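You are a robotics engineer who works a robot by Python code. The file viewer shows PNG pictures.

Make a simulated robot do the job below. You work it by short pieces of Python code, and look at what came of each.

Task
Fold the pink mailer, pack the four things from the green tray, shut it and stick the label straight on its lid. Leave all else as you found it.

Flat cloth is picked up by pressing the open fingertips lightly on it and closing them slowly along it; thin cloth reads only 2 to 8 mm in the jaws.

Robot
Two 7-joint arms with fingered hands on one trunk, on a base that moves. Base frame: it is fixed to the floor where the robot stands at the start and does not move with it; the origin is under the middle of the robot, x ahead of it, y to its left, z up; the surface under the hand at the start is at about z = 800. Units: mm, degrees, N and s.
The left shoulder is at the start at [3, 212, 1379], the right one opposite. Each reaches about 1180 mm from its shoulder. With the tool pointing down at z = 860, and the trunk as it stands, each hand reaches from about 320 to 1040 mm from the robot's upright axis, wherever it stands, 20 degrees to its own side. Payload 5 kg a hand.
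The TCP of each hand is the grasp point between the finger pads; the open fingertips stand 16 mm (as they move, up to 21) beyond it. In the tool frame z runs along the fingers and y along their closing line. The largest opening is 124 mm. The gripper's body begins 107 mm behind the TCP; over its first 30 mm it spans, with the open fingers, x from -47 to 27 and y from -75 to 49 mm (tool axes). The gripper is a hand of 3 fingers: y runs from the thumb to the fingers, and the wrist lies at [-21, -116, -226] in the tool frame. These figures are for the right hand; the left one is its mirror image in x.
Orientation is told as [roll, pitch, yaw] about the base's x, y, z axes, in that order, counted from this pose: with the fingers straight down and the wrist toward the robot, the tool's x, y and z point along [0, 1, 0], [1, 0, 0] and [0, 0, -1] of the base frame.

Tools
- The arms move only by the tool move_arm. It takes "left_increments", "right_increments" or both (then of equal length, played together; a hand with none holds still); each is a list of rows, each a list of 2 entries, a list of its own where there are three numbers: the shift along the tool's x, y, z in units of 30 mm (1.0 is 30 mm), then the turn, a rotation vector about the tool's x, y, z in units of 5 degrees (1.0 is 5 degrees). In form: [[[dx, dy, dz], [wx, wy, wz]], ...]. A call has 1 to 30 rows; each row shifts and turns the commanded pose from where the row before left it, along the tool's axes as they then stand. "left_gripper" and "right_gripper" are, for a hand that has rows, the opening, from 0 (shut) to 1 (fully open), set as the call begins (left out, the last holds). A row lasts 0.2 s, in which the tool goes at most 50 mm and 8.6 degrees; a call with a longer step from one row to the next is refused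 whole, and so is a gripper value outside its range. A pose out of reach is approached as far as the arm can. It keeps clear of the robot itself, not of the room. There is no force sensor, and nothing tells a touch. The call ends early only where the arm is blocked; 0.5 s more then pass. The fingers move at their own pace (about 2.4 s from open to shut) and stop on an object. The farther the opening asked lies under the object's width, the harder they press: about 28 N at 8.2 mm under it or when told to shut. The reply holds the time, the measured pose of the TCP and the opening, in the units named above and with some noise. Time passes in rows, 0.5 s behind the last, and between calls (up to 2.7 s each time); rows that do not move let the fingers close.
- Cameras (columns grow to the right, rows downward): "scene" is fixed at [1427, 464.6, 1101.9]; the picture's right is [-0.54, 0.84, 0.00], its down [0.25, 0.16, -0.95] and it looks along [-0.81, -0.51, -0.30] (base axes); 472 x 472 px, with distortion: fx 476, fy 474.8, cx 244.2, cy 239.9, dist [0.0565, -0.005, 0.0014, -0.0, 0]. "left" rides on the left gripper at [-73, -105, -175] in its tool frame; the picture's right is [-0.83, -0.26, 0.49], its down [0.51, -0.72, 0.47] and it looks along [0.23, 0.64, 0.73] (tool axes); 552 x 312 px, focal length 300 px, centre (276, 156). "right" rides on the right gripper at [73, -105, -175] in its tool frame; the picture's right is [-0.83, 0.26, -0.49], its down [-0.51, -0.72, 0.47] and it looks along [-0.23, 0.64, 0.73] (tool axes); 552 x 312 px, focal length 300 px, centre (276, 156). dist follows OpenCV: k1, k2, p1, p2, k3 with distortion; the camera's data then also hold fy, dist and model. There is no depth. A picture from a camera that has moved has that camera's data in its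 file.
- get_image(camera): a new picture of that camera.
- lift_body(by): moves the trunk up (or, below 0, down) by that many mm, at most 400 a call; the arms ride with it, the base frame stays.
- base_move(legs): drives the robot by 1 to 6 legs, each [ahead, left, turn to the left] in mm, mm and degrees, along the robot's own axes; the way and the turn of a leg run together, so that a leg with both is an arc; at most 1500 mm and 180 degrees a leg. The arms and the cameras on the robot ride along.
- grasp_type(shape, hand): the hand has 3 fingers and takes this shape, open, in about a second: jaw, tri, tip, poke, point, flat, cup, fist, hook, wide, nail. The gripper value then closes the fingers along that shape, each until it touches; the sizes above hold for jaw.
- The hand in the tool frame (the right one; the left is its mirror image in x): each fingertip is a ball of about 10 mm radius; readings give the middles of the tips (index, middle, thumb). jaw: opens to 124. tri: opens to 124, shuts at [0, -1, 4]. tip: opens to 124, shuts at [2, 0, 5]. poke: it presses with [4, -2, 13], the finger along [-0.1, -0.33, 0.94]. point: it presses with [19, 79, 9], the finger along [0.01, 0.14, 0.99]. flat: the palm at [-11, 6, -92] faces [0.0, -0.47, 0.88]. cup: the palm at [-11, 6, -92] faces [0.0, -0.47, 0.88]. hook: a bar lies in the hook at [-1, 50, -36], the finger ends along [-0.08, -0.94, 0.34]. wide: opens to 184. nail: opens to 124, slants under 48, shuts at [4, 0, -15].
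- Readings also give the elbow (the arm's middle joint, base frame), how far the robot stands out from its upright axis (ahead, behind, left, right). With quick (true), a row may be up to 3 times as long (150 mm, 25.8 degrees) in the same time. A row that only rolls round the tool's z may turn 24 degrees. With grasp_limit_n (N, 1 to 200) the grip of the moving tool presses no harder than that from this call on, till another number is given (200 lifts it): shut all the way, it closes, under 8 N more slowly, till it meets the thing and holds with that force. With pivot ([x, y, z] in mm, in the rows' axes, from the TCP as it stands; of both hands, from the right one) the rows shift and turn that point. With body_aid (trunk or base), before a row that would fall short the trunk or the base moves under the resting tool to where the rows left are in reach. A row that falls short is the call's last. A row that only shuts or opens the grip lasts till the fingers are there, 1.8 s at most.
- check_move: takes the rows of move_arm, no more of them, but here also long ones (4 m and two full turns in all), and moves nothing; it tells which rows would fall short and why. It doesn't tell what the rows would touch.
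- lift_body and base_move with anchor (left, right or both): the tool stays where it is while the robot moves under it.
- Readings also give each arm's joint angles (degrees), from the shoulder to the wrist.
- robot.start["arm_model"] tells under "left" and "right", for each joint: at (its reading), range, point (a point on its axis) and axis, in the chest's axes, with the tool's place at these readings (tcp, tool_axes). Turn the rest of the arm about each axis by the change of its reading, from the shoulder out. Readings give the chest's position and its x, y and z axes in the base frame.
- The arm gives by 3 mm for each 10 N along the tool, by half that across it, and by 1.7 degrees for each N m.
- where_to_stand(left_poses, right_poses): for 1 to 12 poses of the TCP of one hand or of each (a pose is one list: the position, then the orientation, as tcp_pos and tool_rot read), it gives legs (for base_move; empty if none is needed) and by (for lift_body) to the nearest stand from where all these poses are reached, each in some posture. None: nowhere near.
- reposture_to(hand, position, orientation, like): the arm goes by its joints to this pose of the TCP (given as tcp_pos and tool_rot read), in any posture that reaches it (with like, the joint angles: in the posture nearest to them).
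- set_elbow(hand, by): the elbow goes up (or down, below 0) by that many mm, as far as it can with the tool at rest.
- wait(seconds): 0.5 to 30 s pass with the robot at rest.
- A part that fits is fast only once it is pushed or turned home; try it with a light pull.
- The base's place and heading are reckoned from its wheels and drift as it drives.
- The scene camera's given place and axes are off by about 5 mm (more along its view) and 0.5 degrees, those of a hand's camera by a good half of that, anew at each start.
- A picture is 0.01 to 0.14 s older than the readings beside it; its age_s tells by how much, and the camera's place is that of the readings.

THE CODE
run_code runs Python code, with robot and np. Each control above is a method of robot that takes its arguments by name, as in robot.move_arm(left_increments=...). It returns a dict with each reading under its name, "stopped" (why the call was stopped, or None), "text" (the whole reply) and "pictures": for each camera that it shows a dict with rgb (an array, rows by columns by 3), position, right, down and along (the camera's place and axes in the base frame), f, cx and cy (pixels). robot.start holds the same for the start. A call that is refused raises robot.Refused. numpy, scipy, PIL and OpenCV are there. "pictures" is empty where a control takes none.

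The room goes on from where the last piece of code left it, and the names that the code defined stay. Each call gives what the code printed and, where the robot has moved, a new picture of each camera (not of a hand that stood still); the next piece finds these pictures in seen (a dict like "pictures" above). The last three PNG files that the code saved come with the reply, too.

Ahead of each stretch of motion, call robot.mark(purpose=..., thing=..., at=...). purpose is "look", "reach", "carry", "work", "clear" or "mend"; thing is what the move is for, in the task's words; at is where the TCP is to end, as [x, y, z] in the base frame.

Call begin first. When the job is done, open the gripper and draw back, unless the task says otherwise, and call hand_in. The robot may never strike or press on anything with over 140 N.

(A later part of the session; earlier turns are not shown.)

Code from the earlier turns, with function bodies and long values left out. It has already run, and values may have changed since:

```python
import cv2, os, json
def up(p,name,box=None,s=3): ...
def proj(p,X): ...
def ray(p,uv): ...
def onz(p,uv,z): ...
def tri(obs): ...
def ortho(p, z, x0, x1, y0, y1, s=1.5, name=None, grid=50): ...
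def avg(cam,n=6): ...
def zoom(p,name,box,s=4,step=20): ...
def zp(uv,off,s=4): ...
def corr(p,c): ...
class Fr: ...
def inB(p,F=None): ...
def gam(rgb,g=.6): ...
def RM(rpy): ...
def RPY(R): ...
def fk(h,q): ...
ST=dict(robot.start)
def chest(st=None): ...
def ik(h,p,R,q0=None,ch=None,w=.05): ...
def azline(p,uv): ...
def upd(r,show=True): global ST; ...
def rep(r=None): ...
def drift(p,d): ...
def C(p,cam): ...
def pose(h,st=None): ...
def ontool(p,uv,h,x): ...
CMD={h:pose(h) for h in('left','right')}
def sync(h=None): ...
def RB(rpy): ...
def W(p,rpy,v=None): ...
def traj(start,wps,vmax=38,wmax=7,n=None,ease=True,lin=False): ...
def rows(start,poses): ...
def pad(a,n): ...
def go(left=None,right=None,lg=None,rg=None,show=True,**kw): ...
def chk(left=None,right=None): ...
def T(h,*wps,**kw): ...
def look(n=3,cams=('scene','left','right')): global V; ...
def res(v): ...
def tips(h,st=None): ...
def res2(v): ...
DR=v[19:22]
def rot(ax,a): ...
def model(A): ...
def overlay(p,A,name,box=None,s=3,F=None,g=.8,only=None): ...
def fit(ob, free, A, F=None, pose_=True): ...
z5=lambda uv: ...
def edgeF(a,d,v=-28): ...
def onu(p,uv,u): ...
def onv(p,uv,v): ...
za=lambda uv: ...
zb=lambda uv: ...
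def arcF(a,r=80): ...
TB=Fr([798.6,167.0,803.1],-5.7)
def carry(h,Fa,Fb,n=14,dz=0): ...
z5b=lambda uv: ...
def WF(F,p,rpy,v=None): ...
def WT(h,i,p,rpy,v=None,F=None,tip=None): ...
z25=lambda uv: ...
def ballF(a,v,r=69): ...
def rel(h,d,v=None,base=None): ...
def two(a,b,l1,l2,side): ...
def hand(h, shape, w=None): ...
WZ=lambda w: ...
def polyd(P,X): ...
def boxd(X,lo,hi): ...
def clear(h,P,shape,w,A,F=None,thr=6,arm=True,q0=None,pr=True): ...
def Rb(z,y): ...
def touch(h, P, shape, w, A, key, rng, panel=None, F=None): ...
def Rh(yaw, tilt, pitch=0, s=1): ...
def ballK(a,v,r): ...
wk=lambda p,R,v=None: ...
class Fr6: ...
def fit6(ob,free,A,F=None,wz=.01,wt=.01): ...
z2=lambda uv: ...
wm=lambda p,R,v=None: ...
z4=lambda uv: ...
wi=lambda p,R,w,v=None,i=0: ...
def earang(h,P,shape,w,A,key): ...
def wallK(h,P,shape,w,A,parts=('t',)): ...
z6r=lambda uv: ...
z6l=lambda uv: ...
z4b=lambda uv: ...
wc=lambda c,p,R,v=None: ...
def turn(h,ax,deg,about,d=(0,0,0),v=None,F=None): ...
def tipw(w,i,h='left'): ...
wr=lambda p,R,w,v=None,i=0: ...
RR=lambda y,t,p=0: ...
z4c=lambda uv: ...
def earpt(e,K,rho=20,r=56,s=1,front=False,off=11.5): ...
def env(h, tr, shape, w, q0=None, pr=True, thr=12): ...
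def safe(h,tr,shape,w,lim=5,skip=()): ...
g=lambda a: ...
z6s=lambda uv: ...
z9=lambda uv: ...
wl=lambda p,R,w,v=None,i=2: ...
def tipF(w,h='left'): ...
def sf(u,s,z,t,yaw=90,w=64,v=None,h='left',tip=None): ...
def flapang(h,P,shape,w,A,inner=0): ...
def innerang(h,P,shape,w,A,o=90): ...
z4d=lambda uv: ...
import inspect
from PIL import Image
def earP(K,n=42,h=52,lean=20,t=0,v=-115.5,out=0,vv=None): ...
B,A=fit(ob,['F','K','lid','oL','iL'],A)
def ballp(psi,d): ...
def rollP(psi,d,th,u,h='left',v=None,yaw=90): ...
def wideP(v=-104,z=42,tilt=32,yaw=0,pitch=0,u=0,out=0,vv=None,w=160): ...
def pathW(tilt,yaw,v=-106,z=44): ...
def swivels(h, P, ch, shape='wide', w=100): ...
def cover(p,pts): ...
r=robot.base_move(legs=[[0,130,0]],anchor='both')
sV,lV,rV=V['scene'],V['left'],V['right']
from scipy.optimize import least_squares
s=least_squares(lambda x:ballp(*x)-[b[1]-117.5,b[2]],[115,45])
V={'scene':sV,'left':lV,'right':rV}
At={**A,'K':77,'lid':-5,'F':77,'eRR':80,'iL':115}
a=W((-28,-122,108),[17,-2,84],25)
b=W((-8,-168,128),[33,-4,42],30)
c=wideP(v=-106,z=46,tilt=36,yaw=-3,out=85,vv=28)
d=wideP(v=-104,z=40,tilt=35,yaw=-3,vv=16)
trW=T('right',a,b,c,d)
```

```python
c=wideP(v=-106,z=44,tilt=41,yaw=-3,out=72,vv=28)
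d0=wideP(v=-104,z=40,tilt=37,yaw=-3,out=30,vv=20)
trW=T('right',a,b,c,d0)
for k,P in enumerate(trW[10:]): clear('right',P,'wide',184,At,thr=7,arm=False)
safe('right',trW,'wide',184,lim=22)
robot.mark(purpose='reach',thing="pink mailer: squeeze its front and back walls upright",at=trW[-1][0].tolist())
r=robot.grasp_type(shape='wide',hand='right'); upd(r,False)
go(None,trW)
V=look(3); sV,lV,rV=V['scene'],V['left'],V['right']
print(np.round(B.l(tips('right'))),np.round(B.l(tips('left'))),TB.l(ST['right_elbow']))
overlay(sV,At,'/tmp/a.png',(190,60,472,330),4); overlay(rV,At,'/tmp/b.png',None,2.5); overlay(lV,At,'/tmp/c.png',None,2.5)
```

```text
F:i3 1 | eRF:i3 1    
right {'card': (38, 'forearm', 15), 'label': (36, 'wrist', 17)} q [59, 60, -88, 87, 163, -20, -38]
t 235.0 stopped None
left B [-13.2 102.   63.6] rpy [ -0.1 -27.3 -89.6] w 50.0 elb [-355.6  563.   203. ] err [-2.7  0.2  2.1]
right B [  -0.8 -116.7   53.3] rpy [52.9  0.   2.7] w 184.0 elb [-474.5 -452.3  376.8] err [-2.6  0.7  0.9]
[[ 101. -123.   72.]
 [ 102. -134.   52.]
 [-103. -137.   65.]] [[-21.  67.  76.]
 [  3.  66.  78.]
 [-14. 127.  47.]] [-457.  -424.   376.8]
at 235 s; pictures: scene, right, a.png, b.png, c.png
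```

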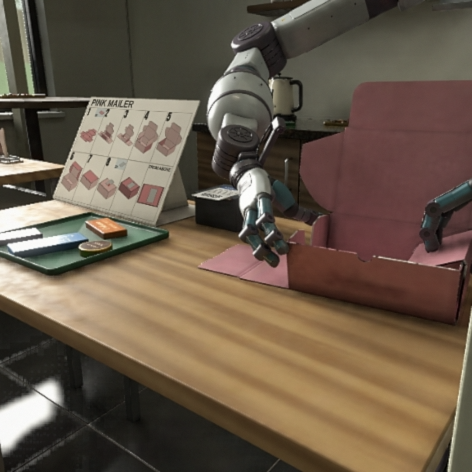

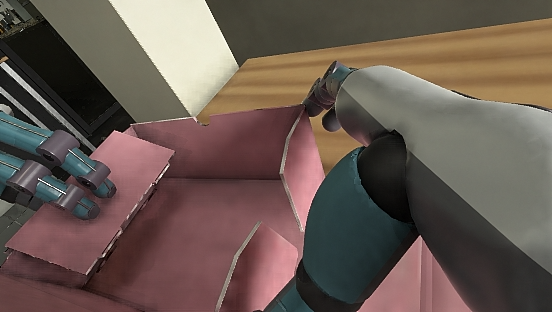

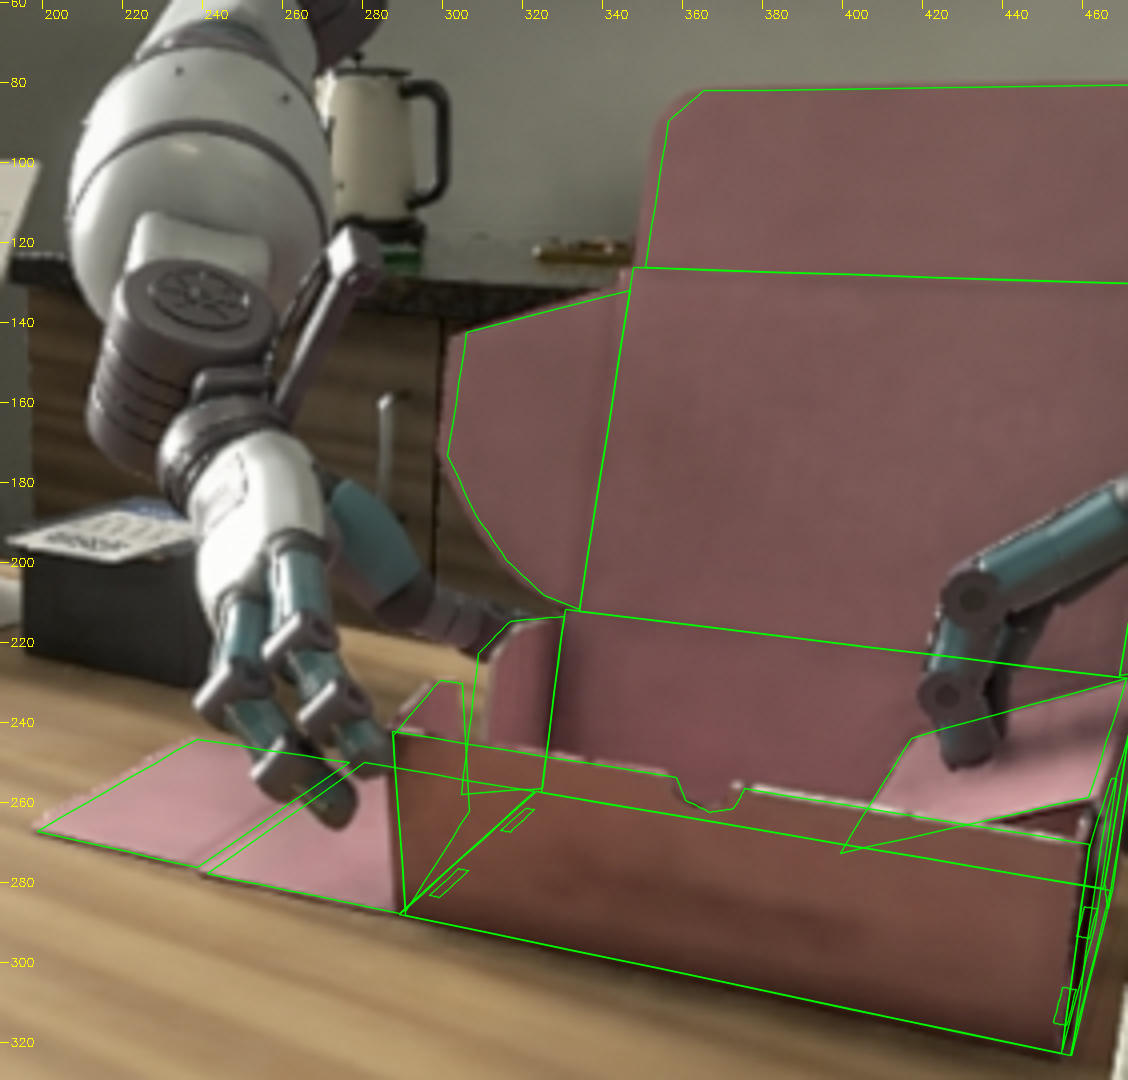

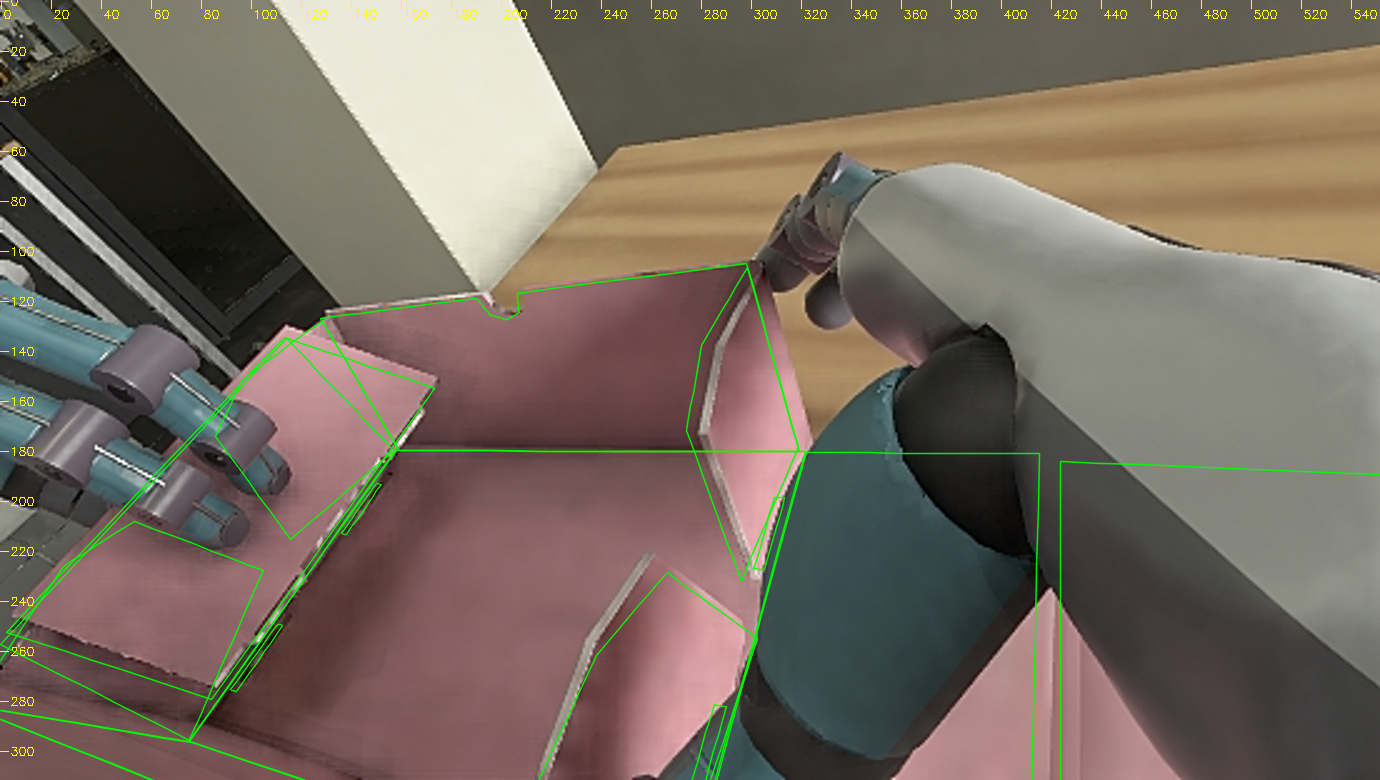

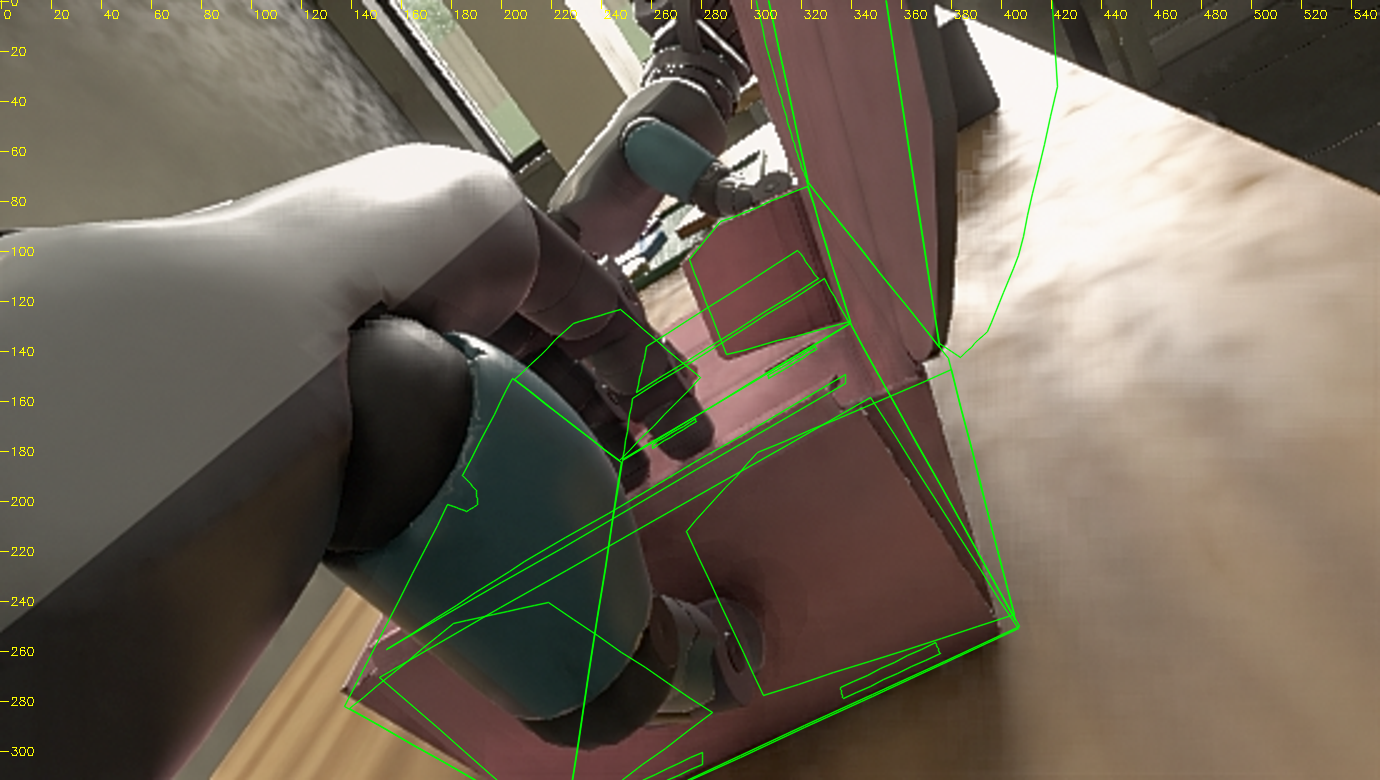

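```python
ob=[(sV,'F',(148,0),(364.5,261.5)),(sV,'base',(70.5,-287.5),(197.5,266.5)),(sV,'F',(159.5,114.5),(460,270.5)),(sV,'F',(78,115),(457,324)),(sV,'lid',(-314,-108),(344.5,126.5)),
(rV,'F',(159.5,114.5),(131,124)),(rV,'F',(148,0),(202,125)),(rV,'F',(159.5,-114.5),(303,104)),(rV,'iL',(70.5,287.5),(174,151)),(rV,'iL',(-70.5,287.5),(86.5,274)),(rV,'iL',(74,207.5),(114,130.5)),
(lV,'base',(-78,117.5),(399.5,254)),(lV,'K',(-161,114.5),(368,145)),(lV,'F',(159.5,114.5),(136,276))]
B,A=fit(ob,['F','K','lid','iL'],At); rep()
print(np.round(B.l(tips('right'))),np.round(B.l(tips('left'))))
trR=T('right',wideP(v=-119,z=42,tilt=36,yaw=-3,u=2.5,vv=12),wideP(v=-104,z=39,tilt=35,yaw=-3,u=2,vv=8))
for P in trR: clear('right',P,'wide',184,A,thr=5,arm=False)
P,w,t=rollP(105,47,(12.5,45),-8,v=4); print(w,t,B.l(P[0]),B.l(CMD['left'][0]))
```

```text
fit [743.  277.1 803.1] 4.13 {'F': 79.0, 'K': 78.1, 'lid': -2.9, 'iL': 112.7} res [ 0.4  0.6 -0.4  0.9 -0.4 -0.3 -4.1  0.1  0.9 -1.2 -1.6  1.5  2.5  1.2 -2.5  0.   1.9 -0.7  0.  -0.4  2.7  1.3  1.2 -1.9  0.7  1.9  0.8  3.5]
t 235.0 stopped None
left B [-17.5 103.7  63.6] rpy [ -0.1 -27.3 -89.2] w 50.0 elb [-363.   562.5  203. ] err [-2.7  0.2  2.1]
right B [  -3.7 -114.8   53.3] rpy [52.9  0.   3.1] w 184.0 elb [-475.1 -453.6  376.8] err [-2.6  0.7  0.9]
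[[  98. -120.   72.]
 [  99. -132.   52.]
 [-105. -136.   65.]] [[-25.  69.  76.]
 [ -1.  68.  78.]
 [-19. 129.  47.]]
F:i3 2 | eRF:i3 2    
F:i3 5 | eRF:i3 5    
K:t3 3 | eRR:t3 3    
F:i2 2,i3 4 | K:t3 -1 | eRF:i2 2,i3 4 | eRR:t2 2,t3 -1    
F:i2 0,i3 2 | K:t2 5,t3 -5 | eRF:i2 0,i3 2 | eRR:t2 -1,t3 -5    
56.827357228016524 32.01171699180973 [-11.5  98.   69.2] [-14.8 103.5  61.5]
at 235 s; pictures: none, as the robot has not moved
```

```python
P,w,t=rollP(106,47,(12.5,45),-11.3,v=4)
trL=T('left',P,n=4)
safe('right',trR,'wide',184,lim=15)
robot.mark(purpose='work',thing="pink mailer: squeeze its front and back walls upright",at=trR[-1][0].tolist())
go(trL,trR,lg=w/184)
go(None,[CMD['right'][:2]],rg=157/184,grasp_limit_n=9)
V=look(3); sV,lV,rV=V['scene'],V['left'],V['right']
print(np.round(B.l(tips('right'))),np.round(B.l(tips('left'))),TB.l(ST['right_elbow']))
A.update(F=90,K=90,iL=106,eRR=88)
overlay(sV,A,'/tmp/a.png',(190,60,472,330),4); overlay(rV,A,'/tmp/b.png',None,2.5); overlay(lV,A,'/tmp/c.png',None,2.5)
```

```text
right {'printer': (29, 'wrist', 3), 'label': (20, 'wrist', 2)} q [45, 56, -69, 85, 143, -22, -24]
t 236.5 stopped None
left B [-16.6  98.3  73.3] rpy [  0.4 -31.6 -89.7] w 58.6 elb [-367.4  555.9  195.9] err [-1.8  0.3  4.6]
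right B [  2.4 -94.9  33.7] rpy [54.8  0.1  3.3] w 184.0 elb [-476.8 -432.5  344.9] err [-0.1 -1.6  0. ]
t 237.2 stopped None
left B [-14.6  99.9  72.7] rpy [  0.3 -31.5 -89.7] w 57.0 elb [-368.   554.7  196.6] err [0.2 1.9 4. ]
right B [  0.2 -95.7  34.1] rpy [54.8  0.4  3.8] w 172.4 elb [-475.3 -437.6  345.6] err [-2.2 -2.4  0.4]
[[ 103. -101.   51.]
 [  92. -104.   25.]
 [ -99. -115.   42.]] [[-22.  65.  88.]
 [  0.  65.  90.]
 [-14. 130.  50.]] [-459.9 -408.2  345.6]
at 237 s; pictures: scene, right, left, a.png, b.png, c.png
```

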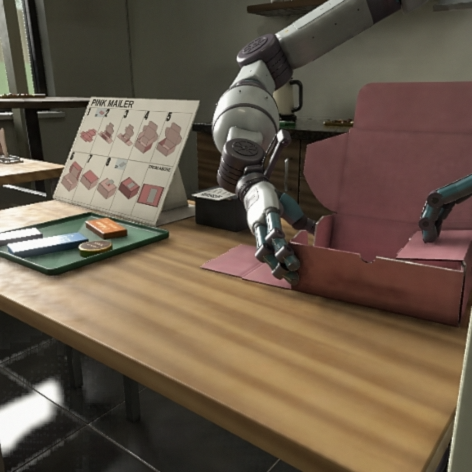

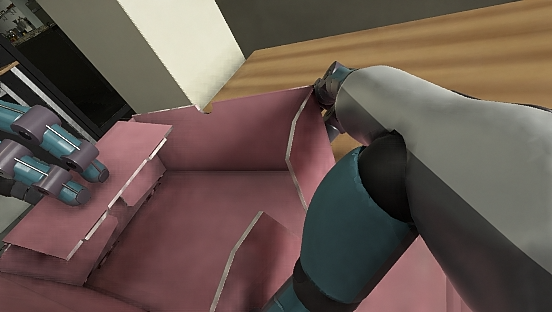

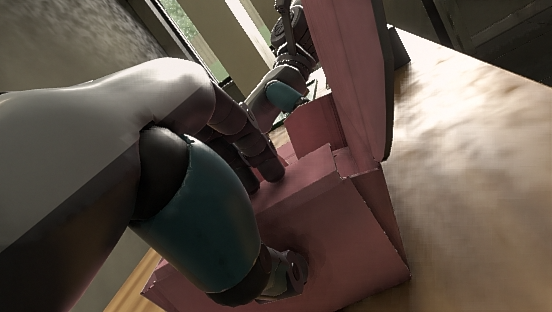

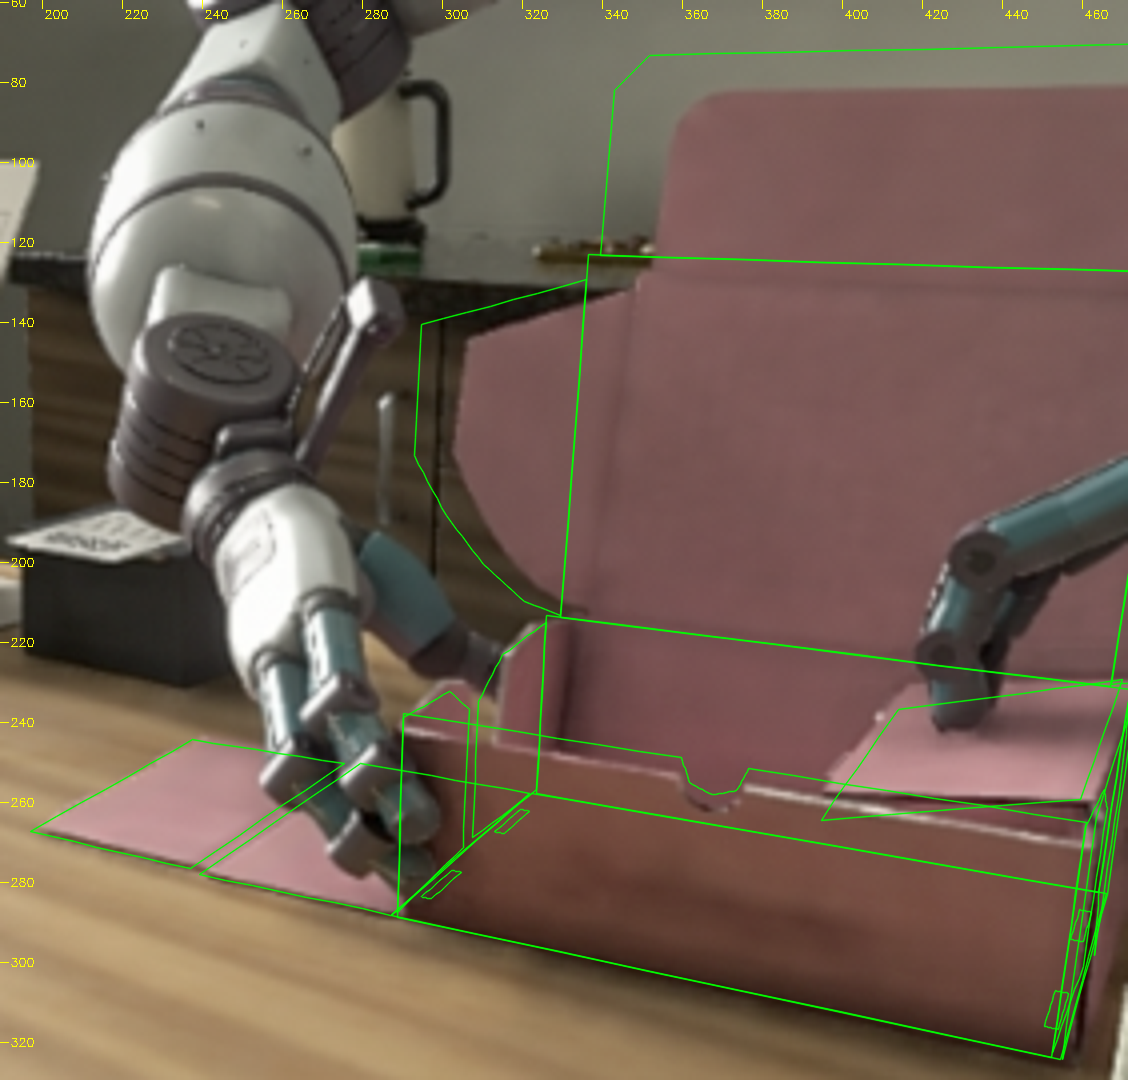

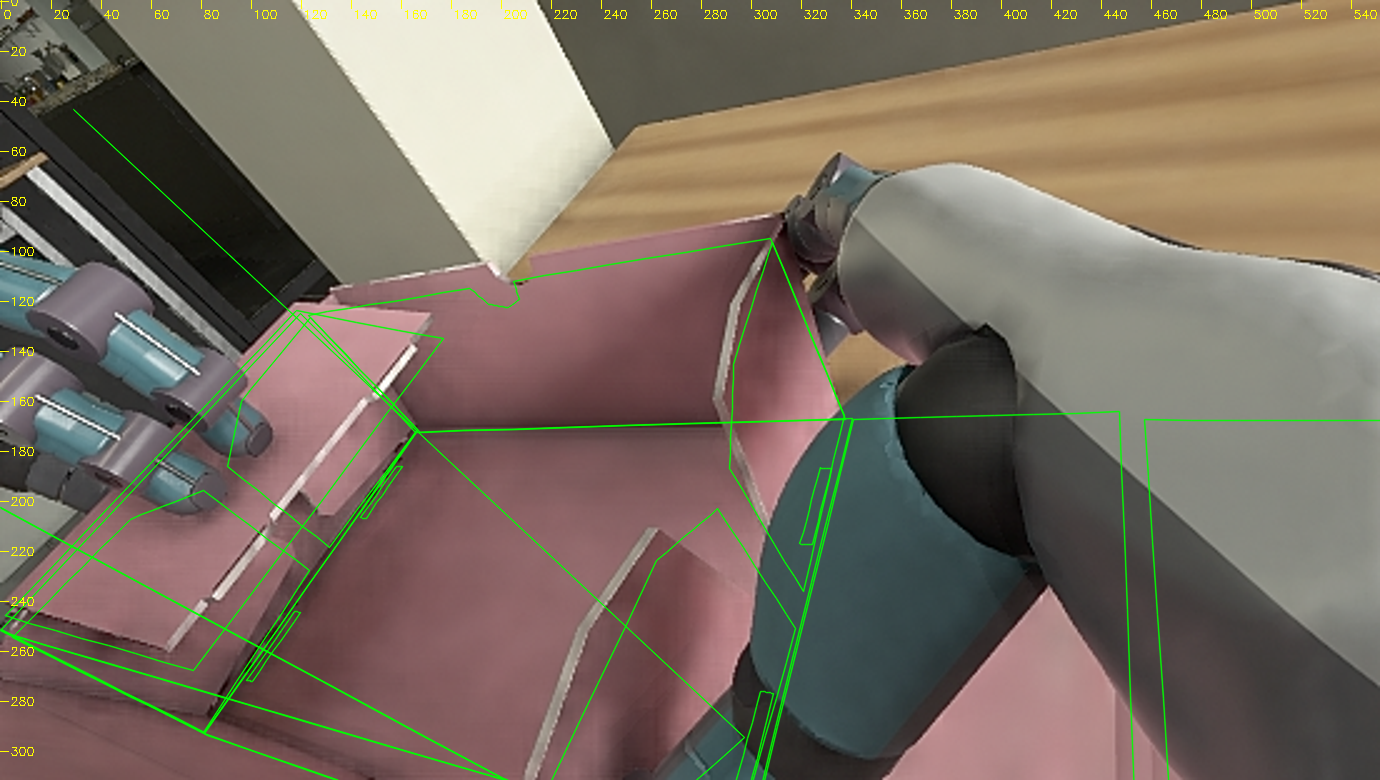

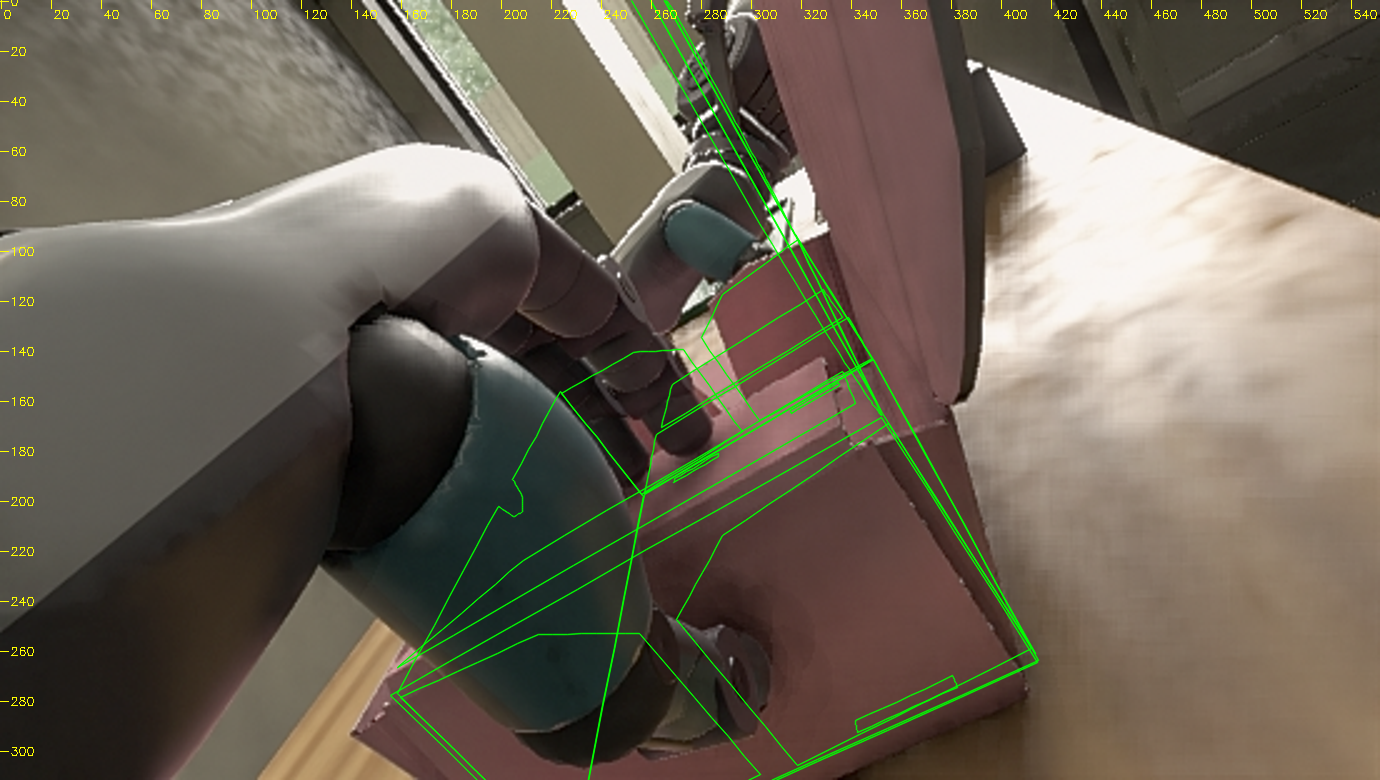

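```python
ob=[(sV,'F',(148,0),(366.5,261.5)),(sV,'base',(70.5,-287.5),(201,267.5)),(sV,'F',(159.5,114.5),(462,271)),(sV,'F',(78,115),(458,324)),(sV,'lid',(-314,-108),(349,128.5)),(sV,'F',(159.5,-114.5),(289.5,241.5)),(sV,'K',(-161,-108),(336,212)),(sV,'iL',(70.5,287.5),(395,257)),
(rV,'F',(159.5,114.5),(133,115)),(rV,'F',(148,0),(205.5,113)),(rV,'F',(159.5,-114.5),(313,85)),(rV,'iL',(70.5,287.5),(172,126)),(rV,'iL',(-70.5,287.5),(67,259)),(rV,'iL',(74,207.5),(118,121)),(rV,'eRR',(-141,-186.5),(261,211)),(rV,'eRF',(141,-186.5),(287,159)),
(lV,'base',(-78,117.5),(410,276)),(lV,'K',(-161,114.5),(379,168)),(lV,'F',(159.5,114.5),(141,293))]
B,A=fit(ob,['F','K','lid','iL','eRR','eRF','oL'],A); rep()
print(ST['right_fingertips'],np.round(B.l(tips('right'))),np.round(B.l(tips('left'))))
clear('right',pose('right'),'wide',178,A,thr=6,arm=False)
zoom(sV,'/tmp/a.png',(240,180,350,300),9); zoom(lV,'/tmp/b.png',(240,60,360,170),9); zoom(rV,'/tmp/c.png',(260,50,380,170),8)
```

```text
fit [744.9 282.6 803.1] 2.71 {'F': 79.5, 'K': 77.8, 'lid': -3.8, 'iL': 98.4, 'eRR': 87.3, 'eRF': 86.2, 'oL': 91.2} res [ 0.4  1.3 -0.5 -0.6  0.   0.7 -2.6  2.4  2.  -2.6 -1.1  0.3  1.2  1.1  0.3  1.7 -0.4  0.4  2.6  0.8 -3.8  0.7  0.4  0.1 -0.3 -2.   1.5 -0.1 -0.   0.2  0.1
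  1.2  2.1 -0.4 -2.3 -6.1 -3.3 -0. ]
t 237.2 stopped None
left B [-19.3  94.1  72.7] rpy [  0.3 -31.5 -88.3] w 57.0 elb [-383.8  540.1  196.6] err [0.1 1.9 4. ]
right B [   0.4 -101.1   34.1] rpy [54.8  0.4  5.2] w 172.4 elb [-466.6 -454.5  345.6] err [-2.2 -2.4  0.4]
[[7.7, 101.9, -20.3], [-15.4, 91.0, -7.1], [-1.2, -100.1, -14.7]] [[ 103. -104.   51.]
 [  92. -107.   25.]
 [ -98. -123.   42.]] [[-26.  59.  88.]
 [ -3.  59.  90.]
 [-19. 124.  50.]]
F:i2 -1,i3 1,m3 6 | K:t3 1 | eRF:i2 -1,i3 1,m3 6 | eRR:t3 1
at 237 s; pictures: a.png, b.png, c.png
```

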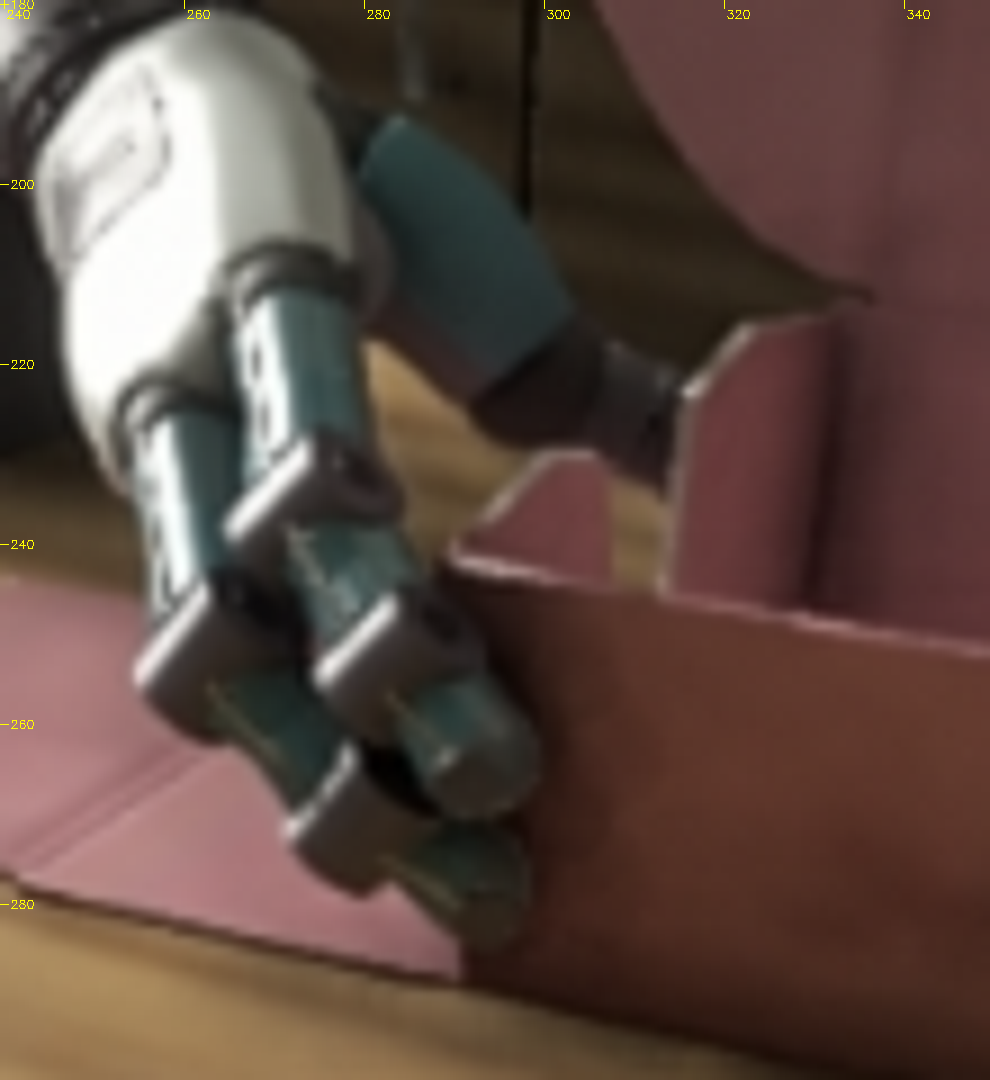

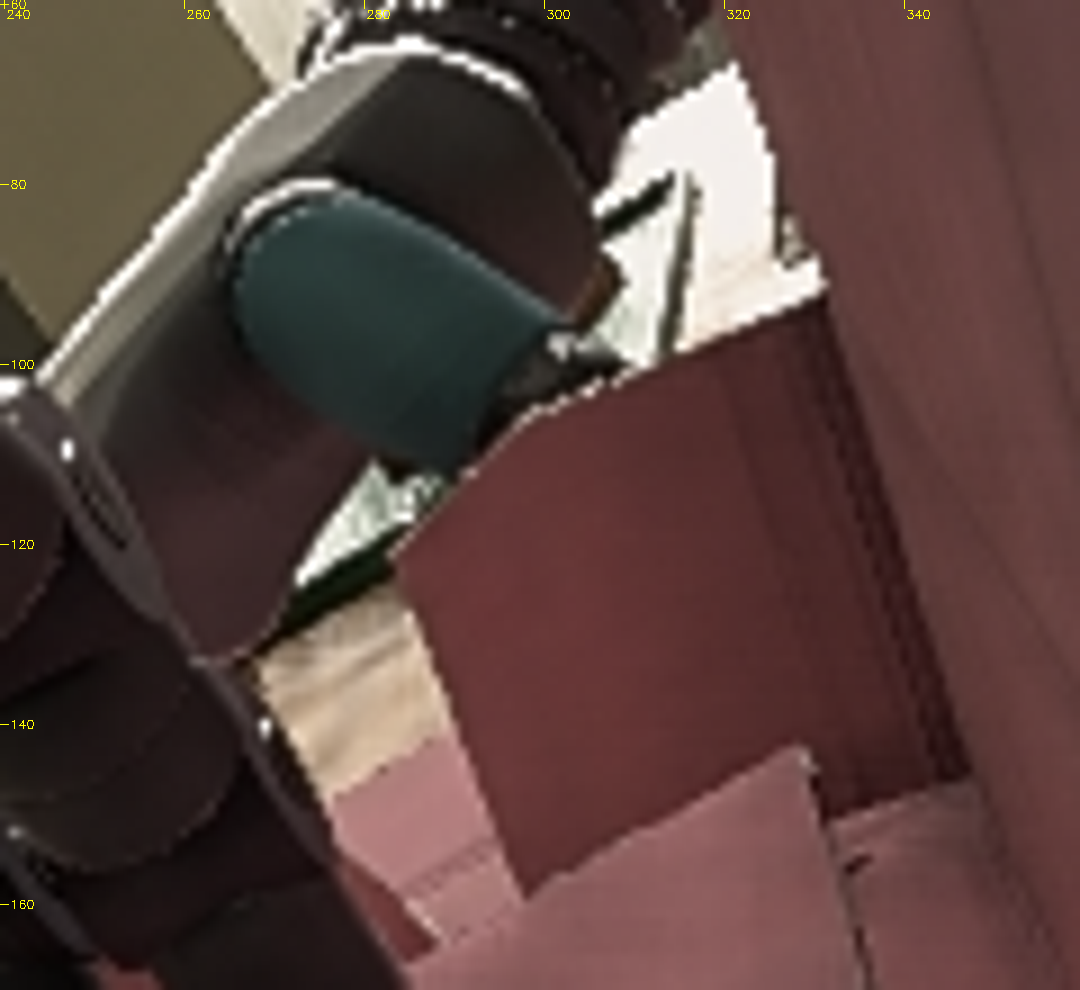

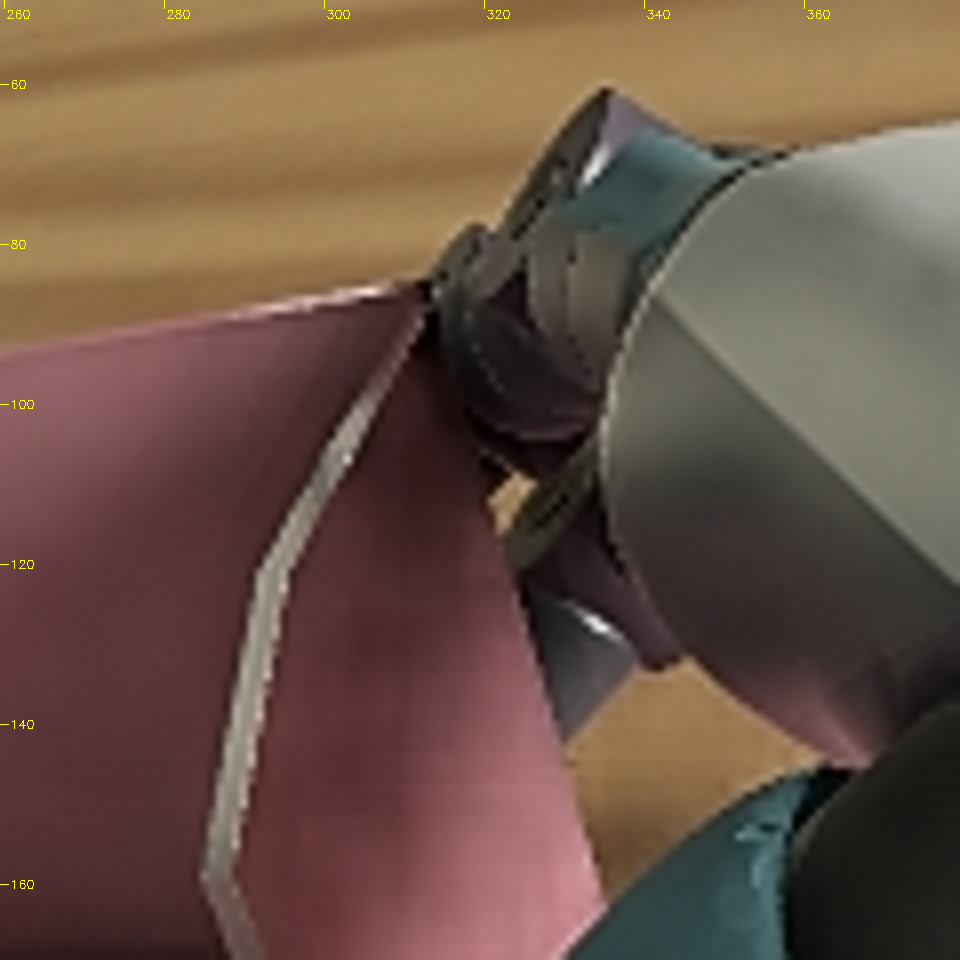

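```python
print(np.round(proj(sV,tips('right')),1),np.round(proj(sV,tips('left')),1))
im=np.array(Image.fromarray(gam(sV['rgb'],.7)).crop((250,170,472,300)).resize((222*6,130*6),Image.BICUBIC))
for X in np.r_[tips('right'),tips('left')]:
    uv=(proj(sV,X[None])[0]-[250,170]+.5)*6; rr=10/((X-sV['position'])@sV['along'])*476*6
    cv2.circle(im,(int(uv[0]),int(uv[1])),int(rr),(0,255,0),1,cv2.LINE_AA)
Image.fromarray(im).save('/tmp/a.png')
Bh,Ah=fit(ob[8:],['F','K','iL','eRR','eRF','oL'],A); print(B.l(Bh.c),np.round(Bh.l(tips('left'))))
Bs,As=fit(ob[:8],['F','K','iL','lid'],A); print(B.l(Bs.c),np.round(Bs.l(tips('left'))))
```

```text
[[291.5 263.9]
 [291.9 277.9]
 [328.5 232.6]] [[431.2 233.3]
 [428.9 236.4]
 [477.3 267.3]]
fit [745.3 282.6 803.1] 2.52 {'F': 79.6, 'K': 77.3, 'iL': 101.7, 'eRR': 86.9, 'eRF': 86.3, 'oL': 89.3} res [ 0.2 -0.   3.   0.6 -3.3  0.6 -0.   1.4  0.2 -2.1  0.7 -0.4 -0.1  0.8  0.1  1.3  1.   0.3 -2.2 -5.6 -3.7 -0.1]
[ 0.4 -0.1  0. ] [[-27.  59.  88.]
 [ -4.  59.  90.]
 [-20. 124.  50.]]
fit [739.6 280.4 803.1] 3.92 {'F': 78.2, 'K': 79.7, 'iL': 98.1, 'lid': -10.6} res [ 1.2  0.7 -0.9 -0.6  0.6 -0.5 -2.1 -0.2  1.4 -1.2 -0.7  0.3 -0.8  0.5  1.1 -0. ]
[-5.4 -1.9  0. ] [[-19.  61.  88.]
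 [  3.  61.  90.]
 [-11. 127.  50.]]
at 237 s; pictures: a.png
```

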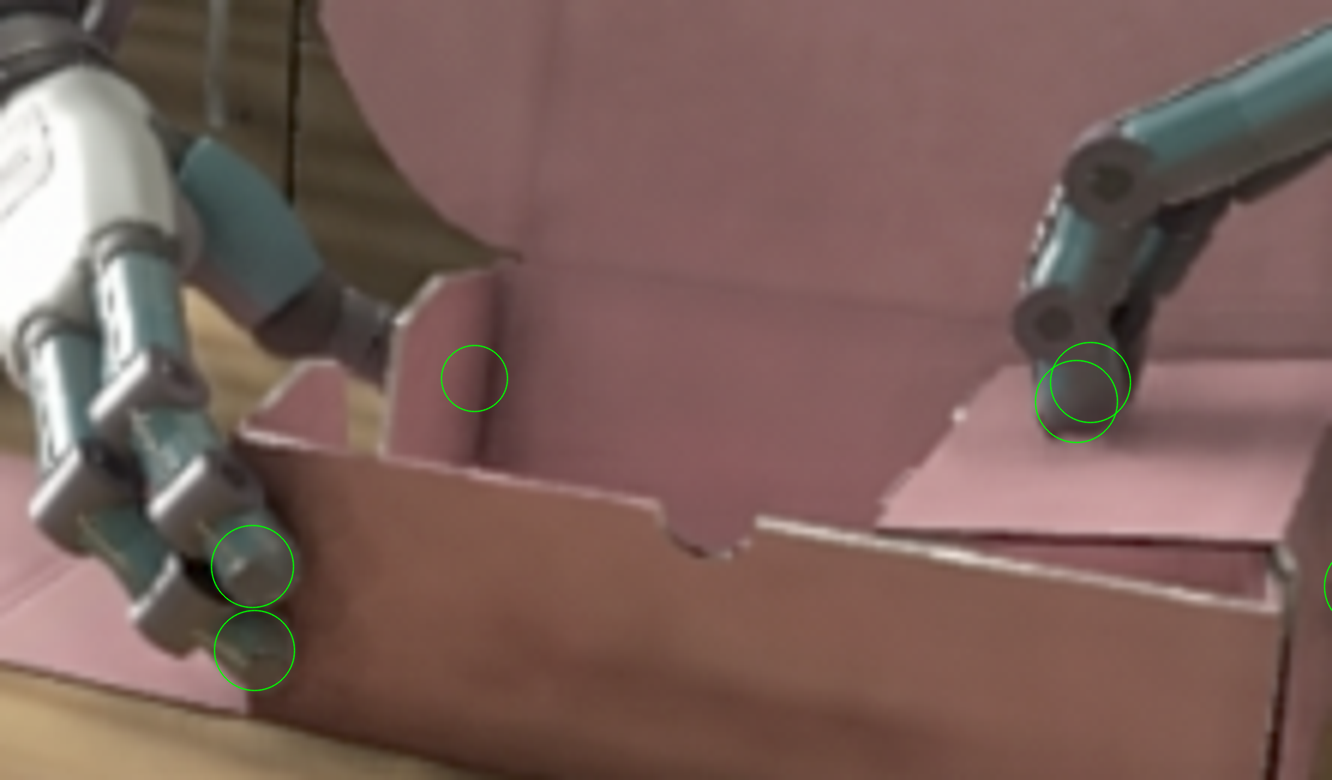

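```python
B=Fr([742.3,281,803.1],3.4); th=B.l(tips('left')[2]); print(th,B.l(tips('left')[:2]).mean(0))
R=RM([0,-48.5,-89]); 
P=wl(th+[0.5,-0.5,-3],R,64,5)
trL=T('left',P,n=5); print(B.l(P[0]+P[1]@tipF(64)))
robot.mark(purpose='work',thing="pink mailer: ease the left fold so both walls can come upright",at=P[0].tolist())
go(trL,lg=64/184)
V=look(3); sV,lV,rV=V['scene'],V['left'],V['right']
print(ST['right_fingertips'],np.round(B.l(tips('right'))),np.round(B.l(tips('left'))))
A.update(F=90,K=90,iL=70,eRR=88,oL=90)
overlay(sV,A,'/tmp/a.png',(190,60,472,330),4); overlay(rV,A,'/tmp/b.png',None,2.5); overlay(lV,A,'/tmp/c.png',None,2.5)
```

```text
[-15.3 126.2  50.3] [-11.3  60.6  89.1]
[-10.3  67.9 109.7]
t 238.7 stopped None
left B [-13.5  99.4  85.3] rpy [  0.5 -48.2 -89. ] w 65.2 elb [-406.9  518.6  167.3] err [0.7 1.4 4.4]
right B [  4.  -98.2  34.3] rpy [54.8  0.2  4.3] w 169.9 elb [-469.2 -446.6  340. ] err [-0.1 -1.   0.6]
[[7.8, 98.4, -17.7], [-15.6, 88.0, -5.6], [-0.7, -96.0, -12.8]] [[ 103. -101.   51.]
 [  93. -105.   24.]
 [ -91. -116.   41.]] [[-20.  68. 112.]
 [  2.  68. 115.]
 [-12. 128.  50.]]
at 239 s; pictures: scene, left, a.png, b.png, c.png
```

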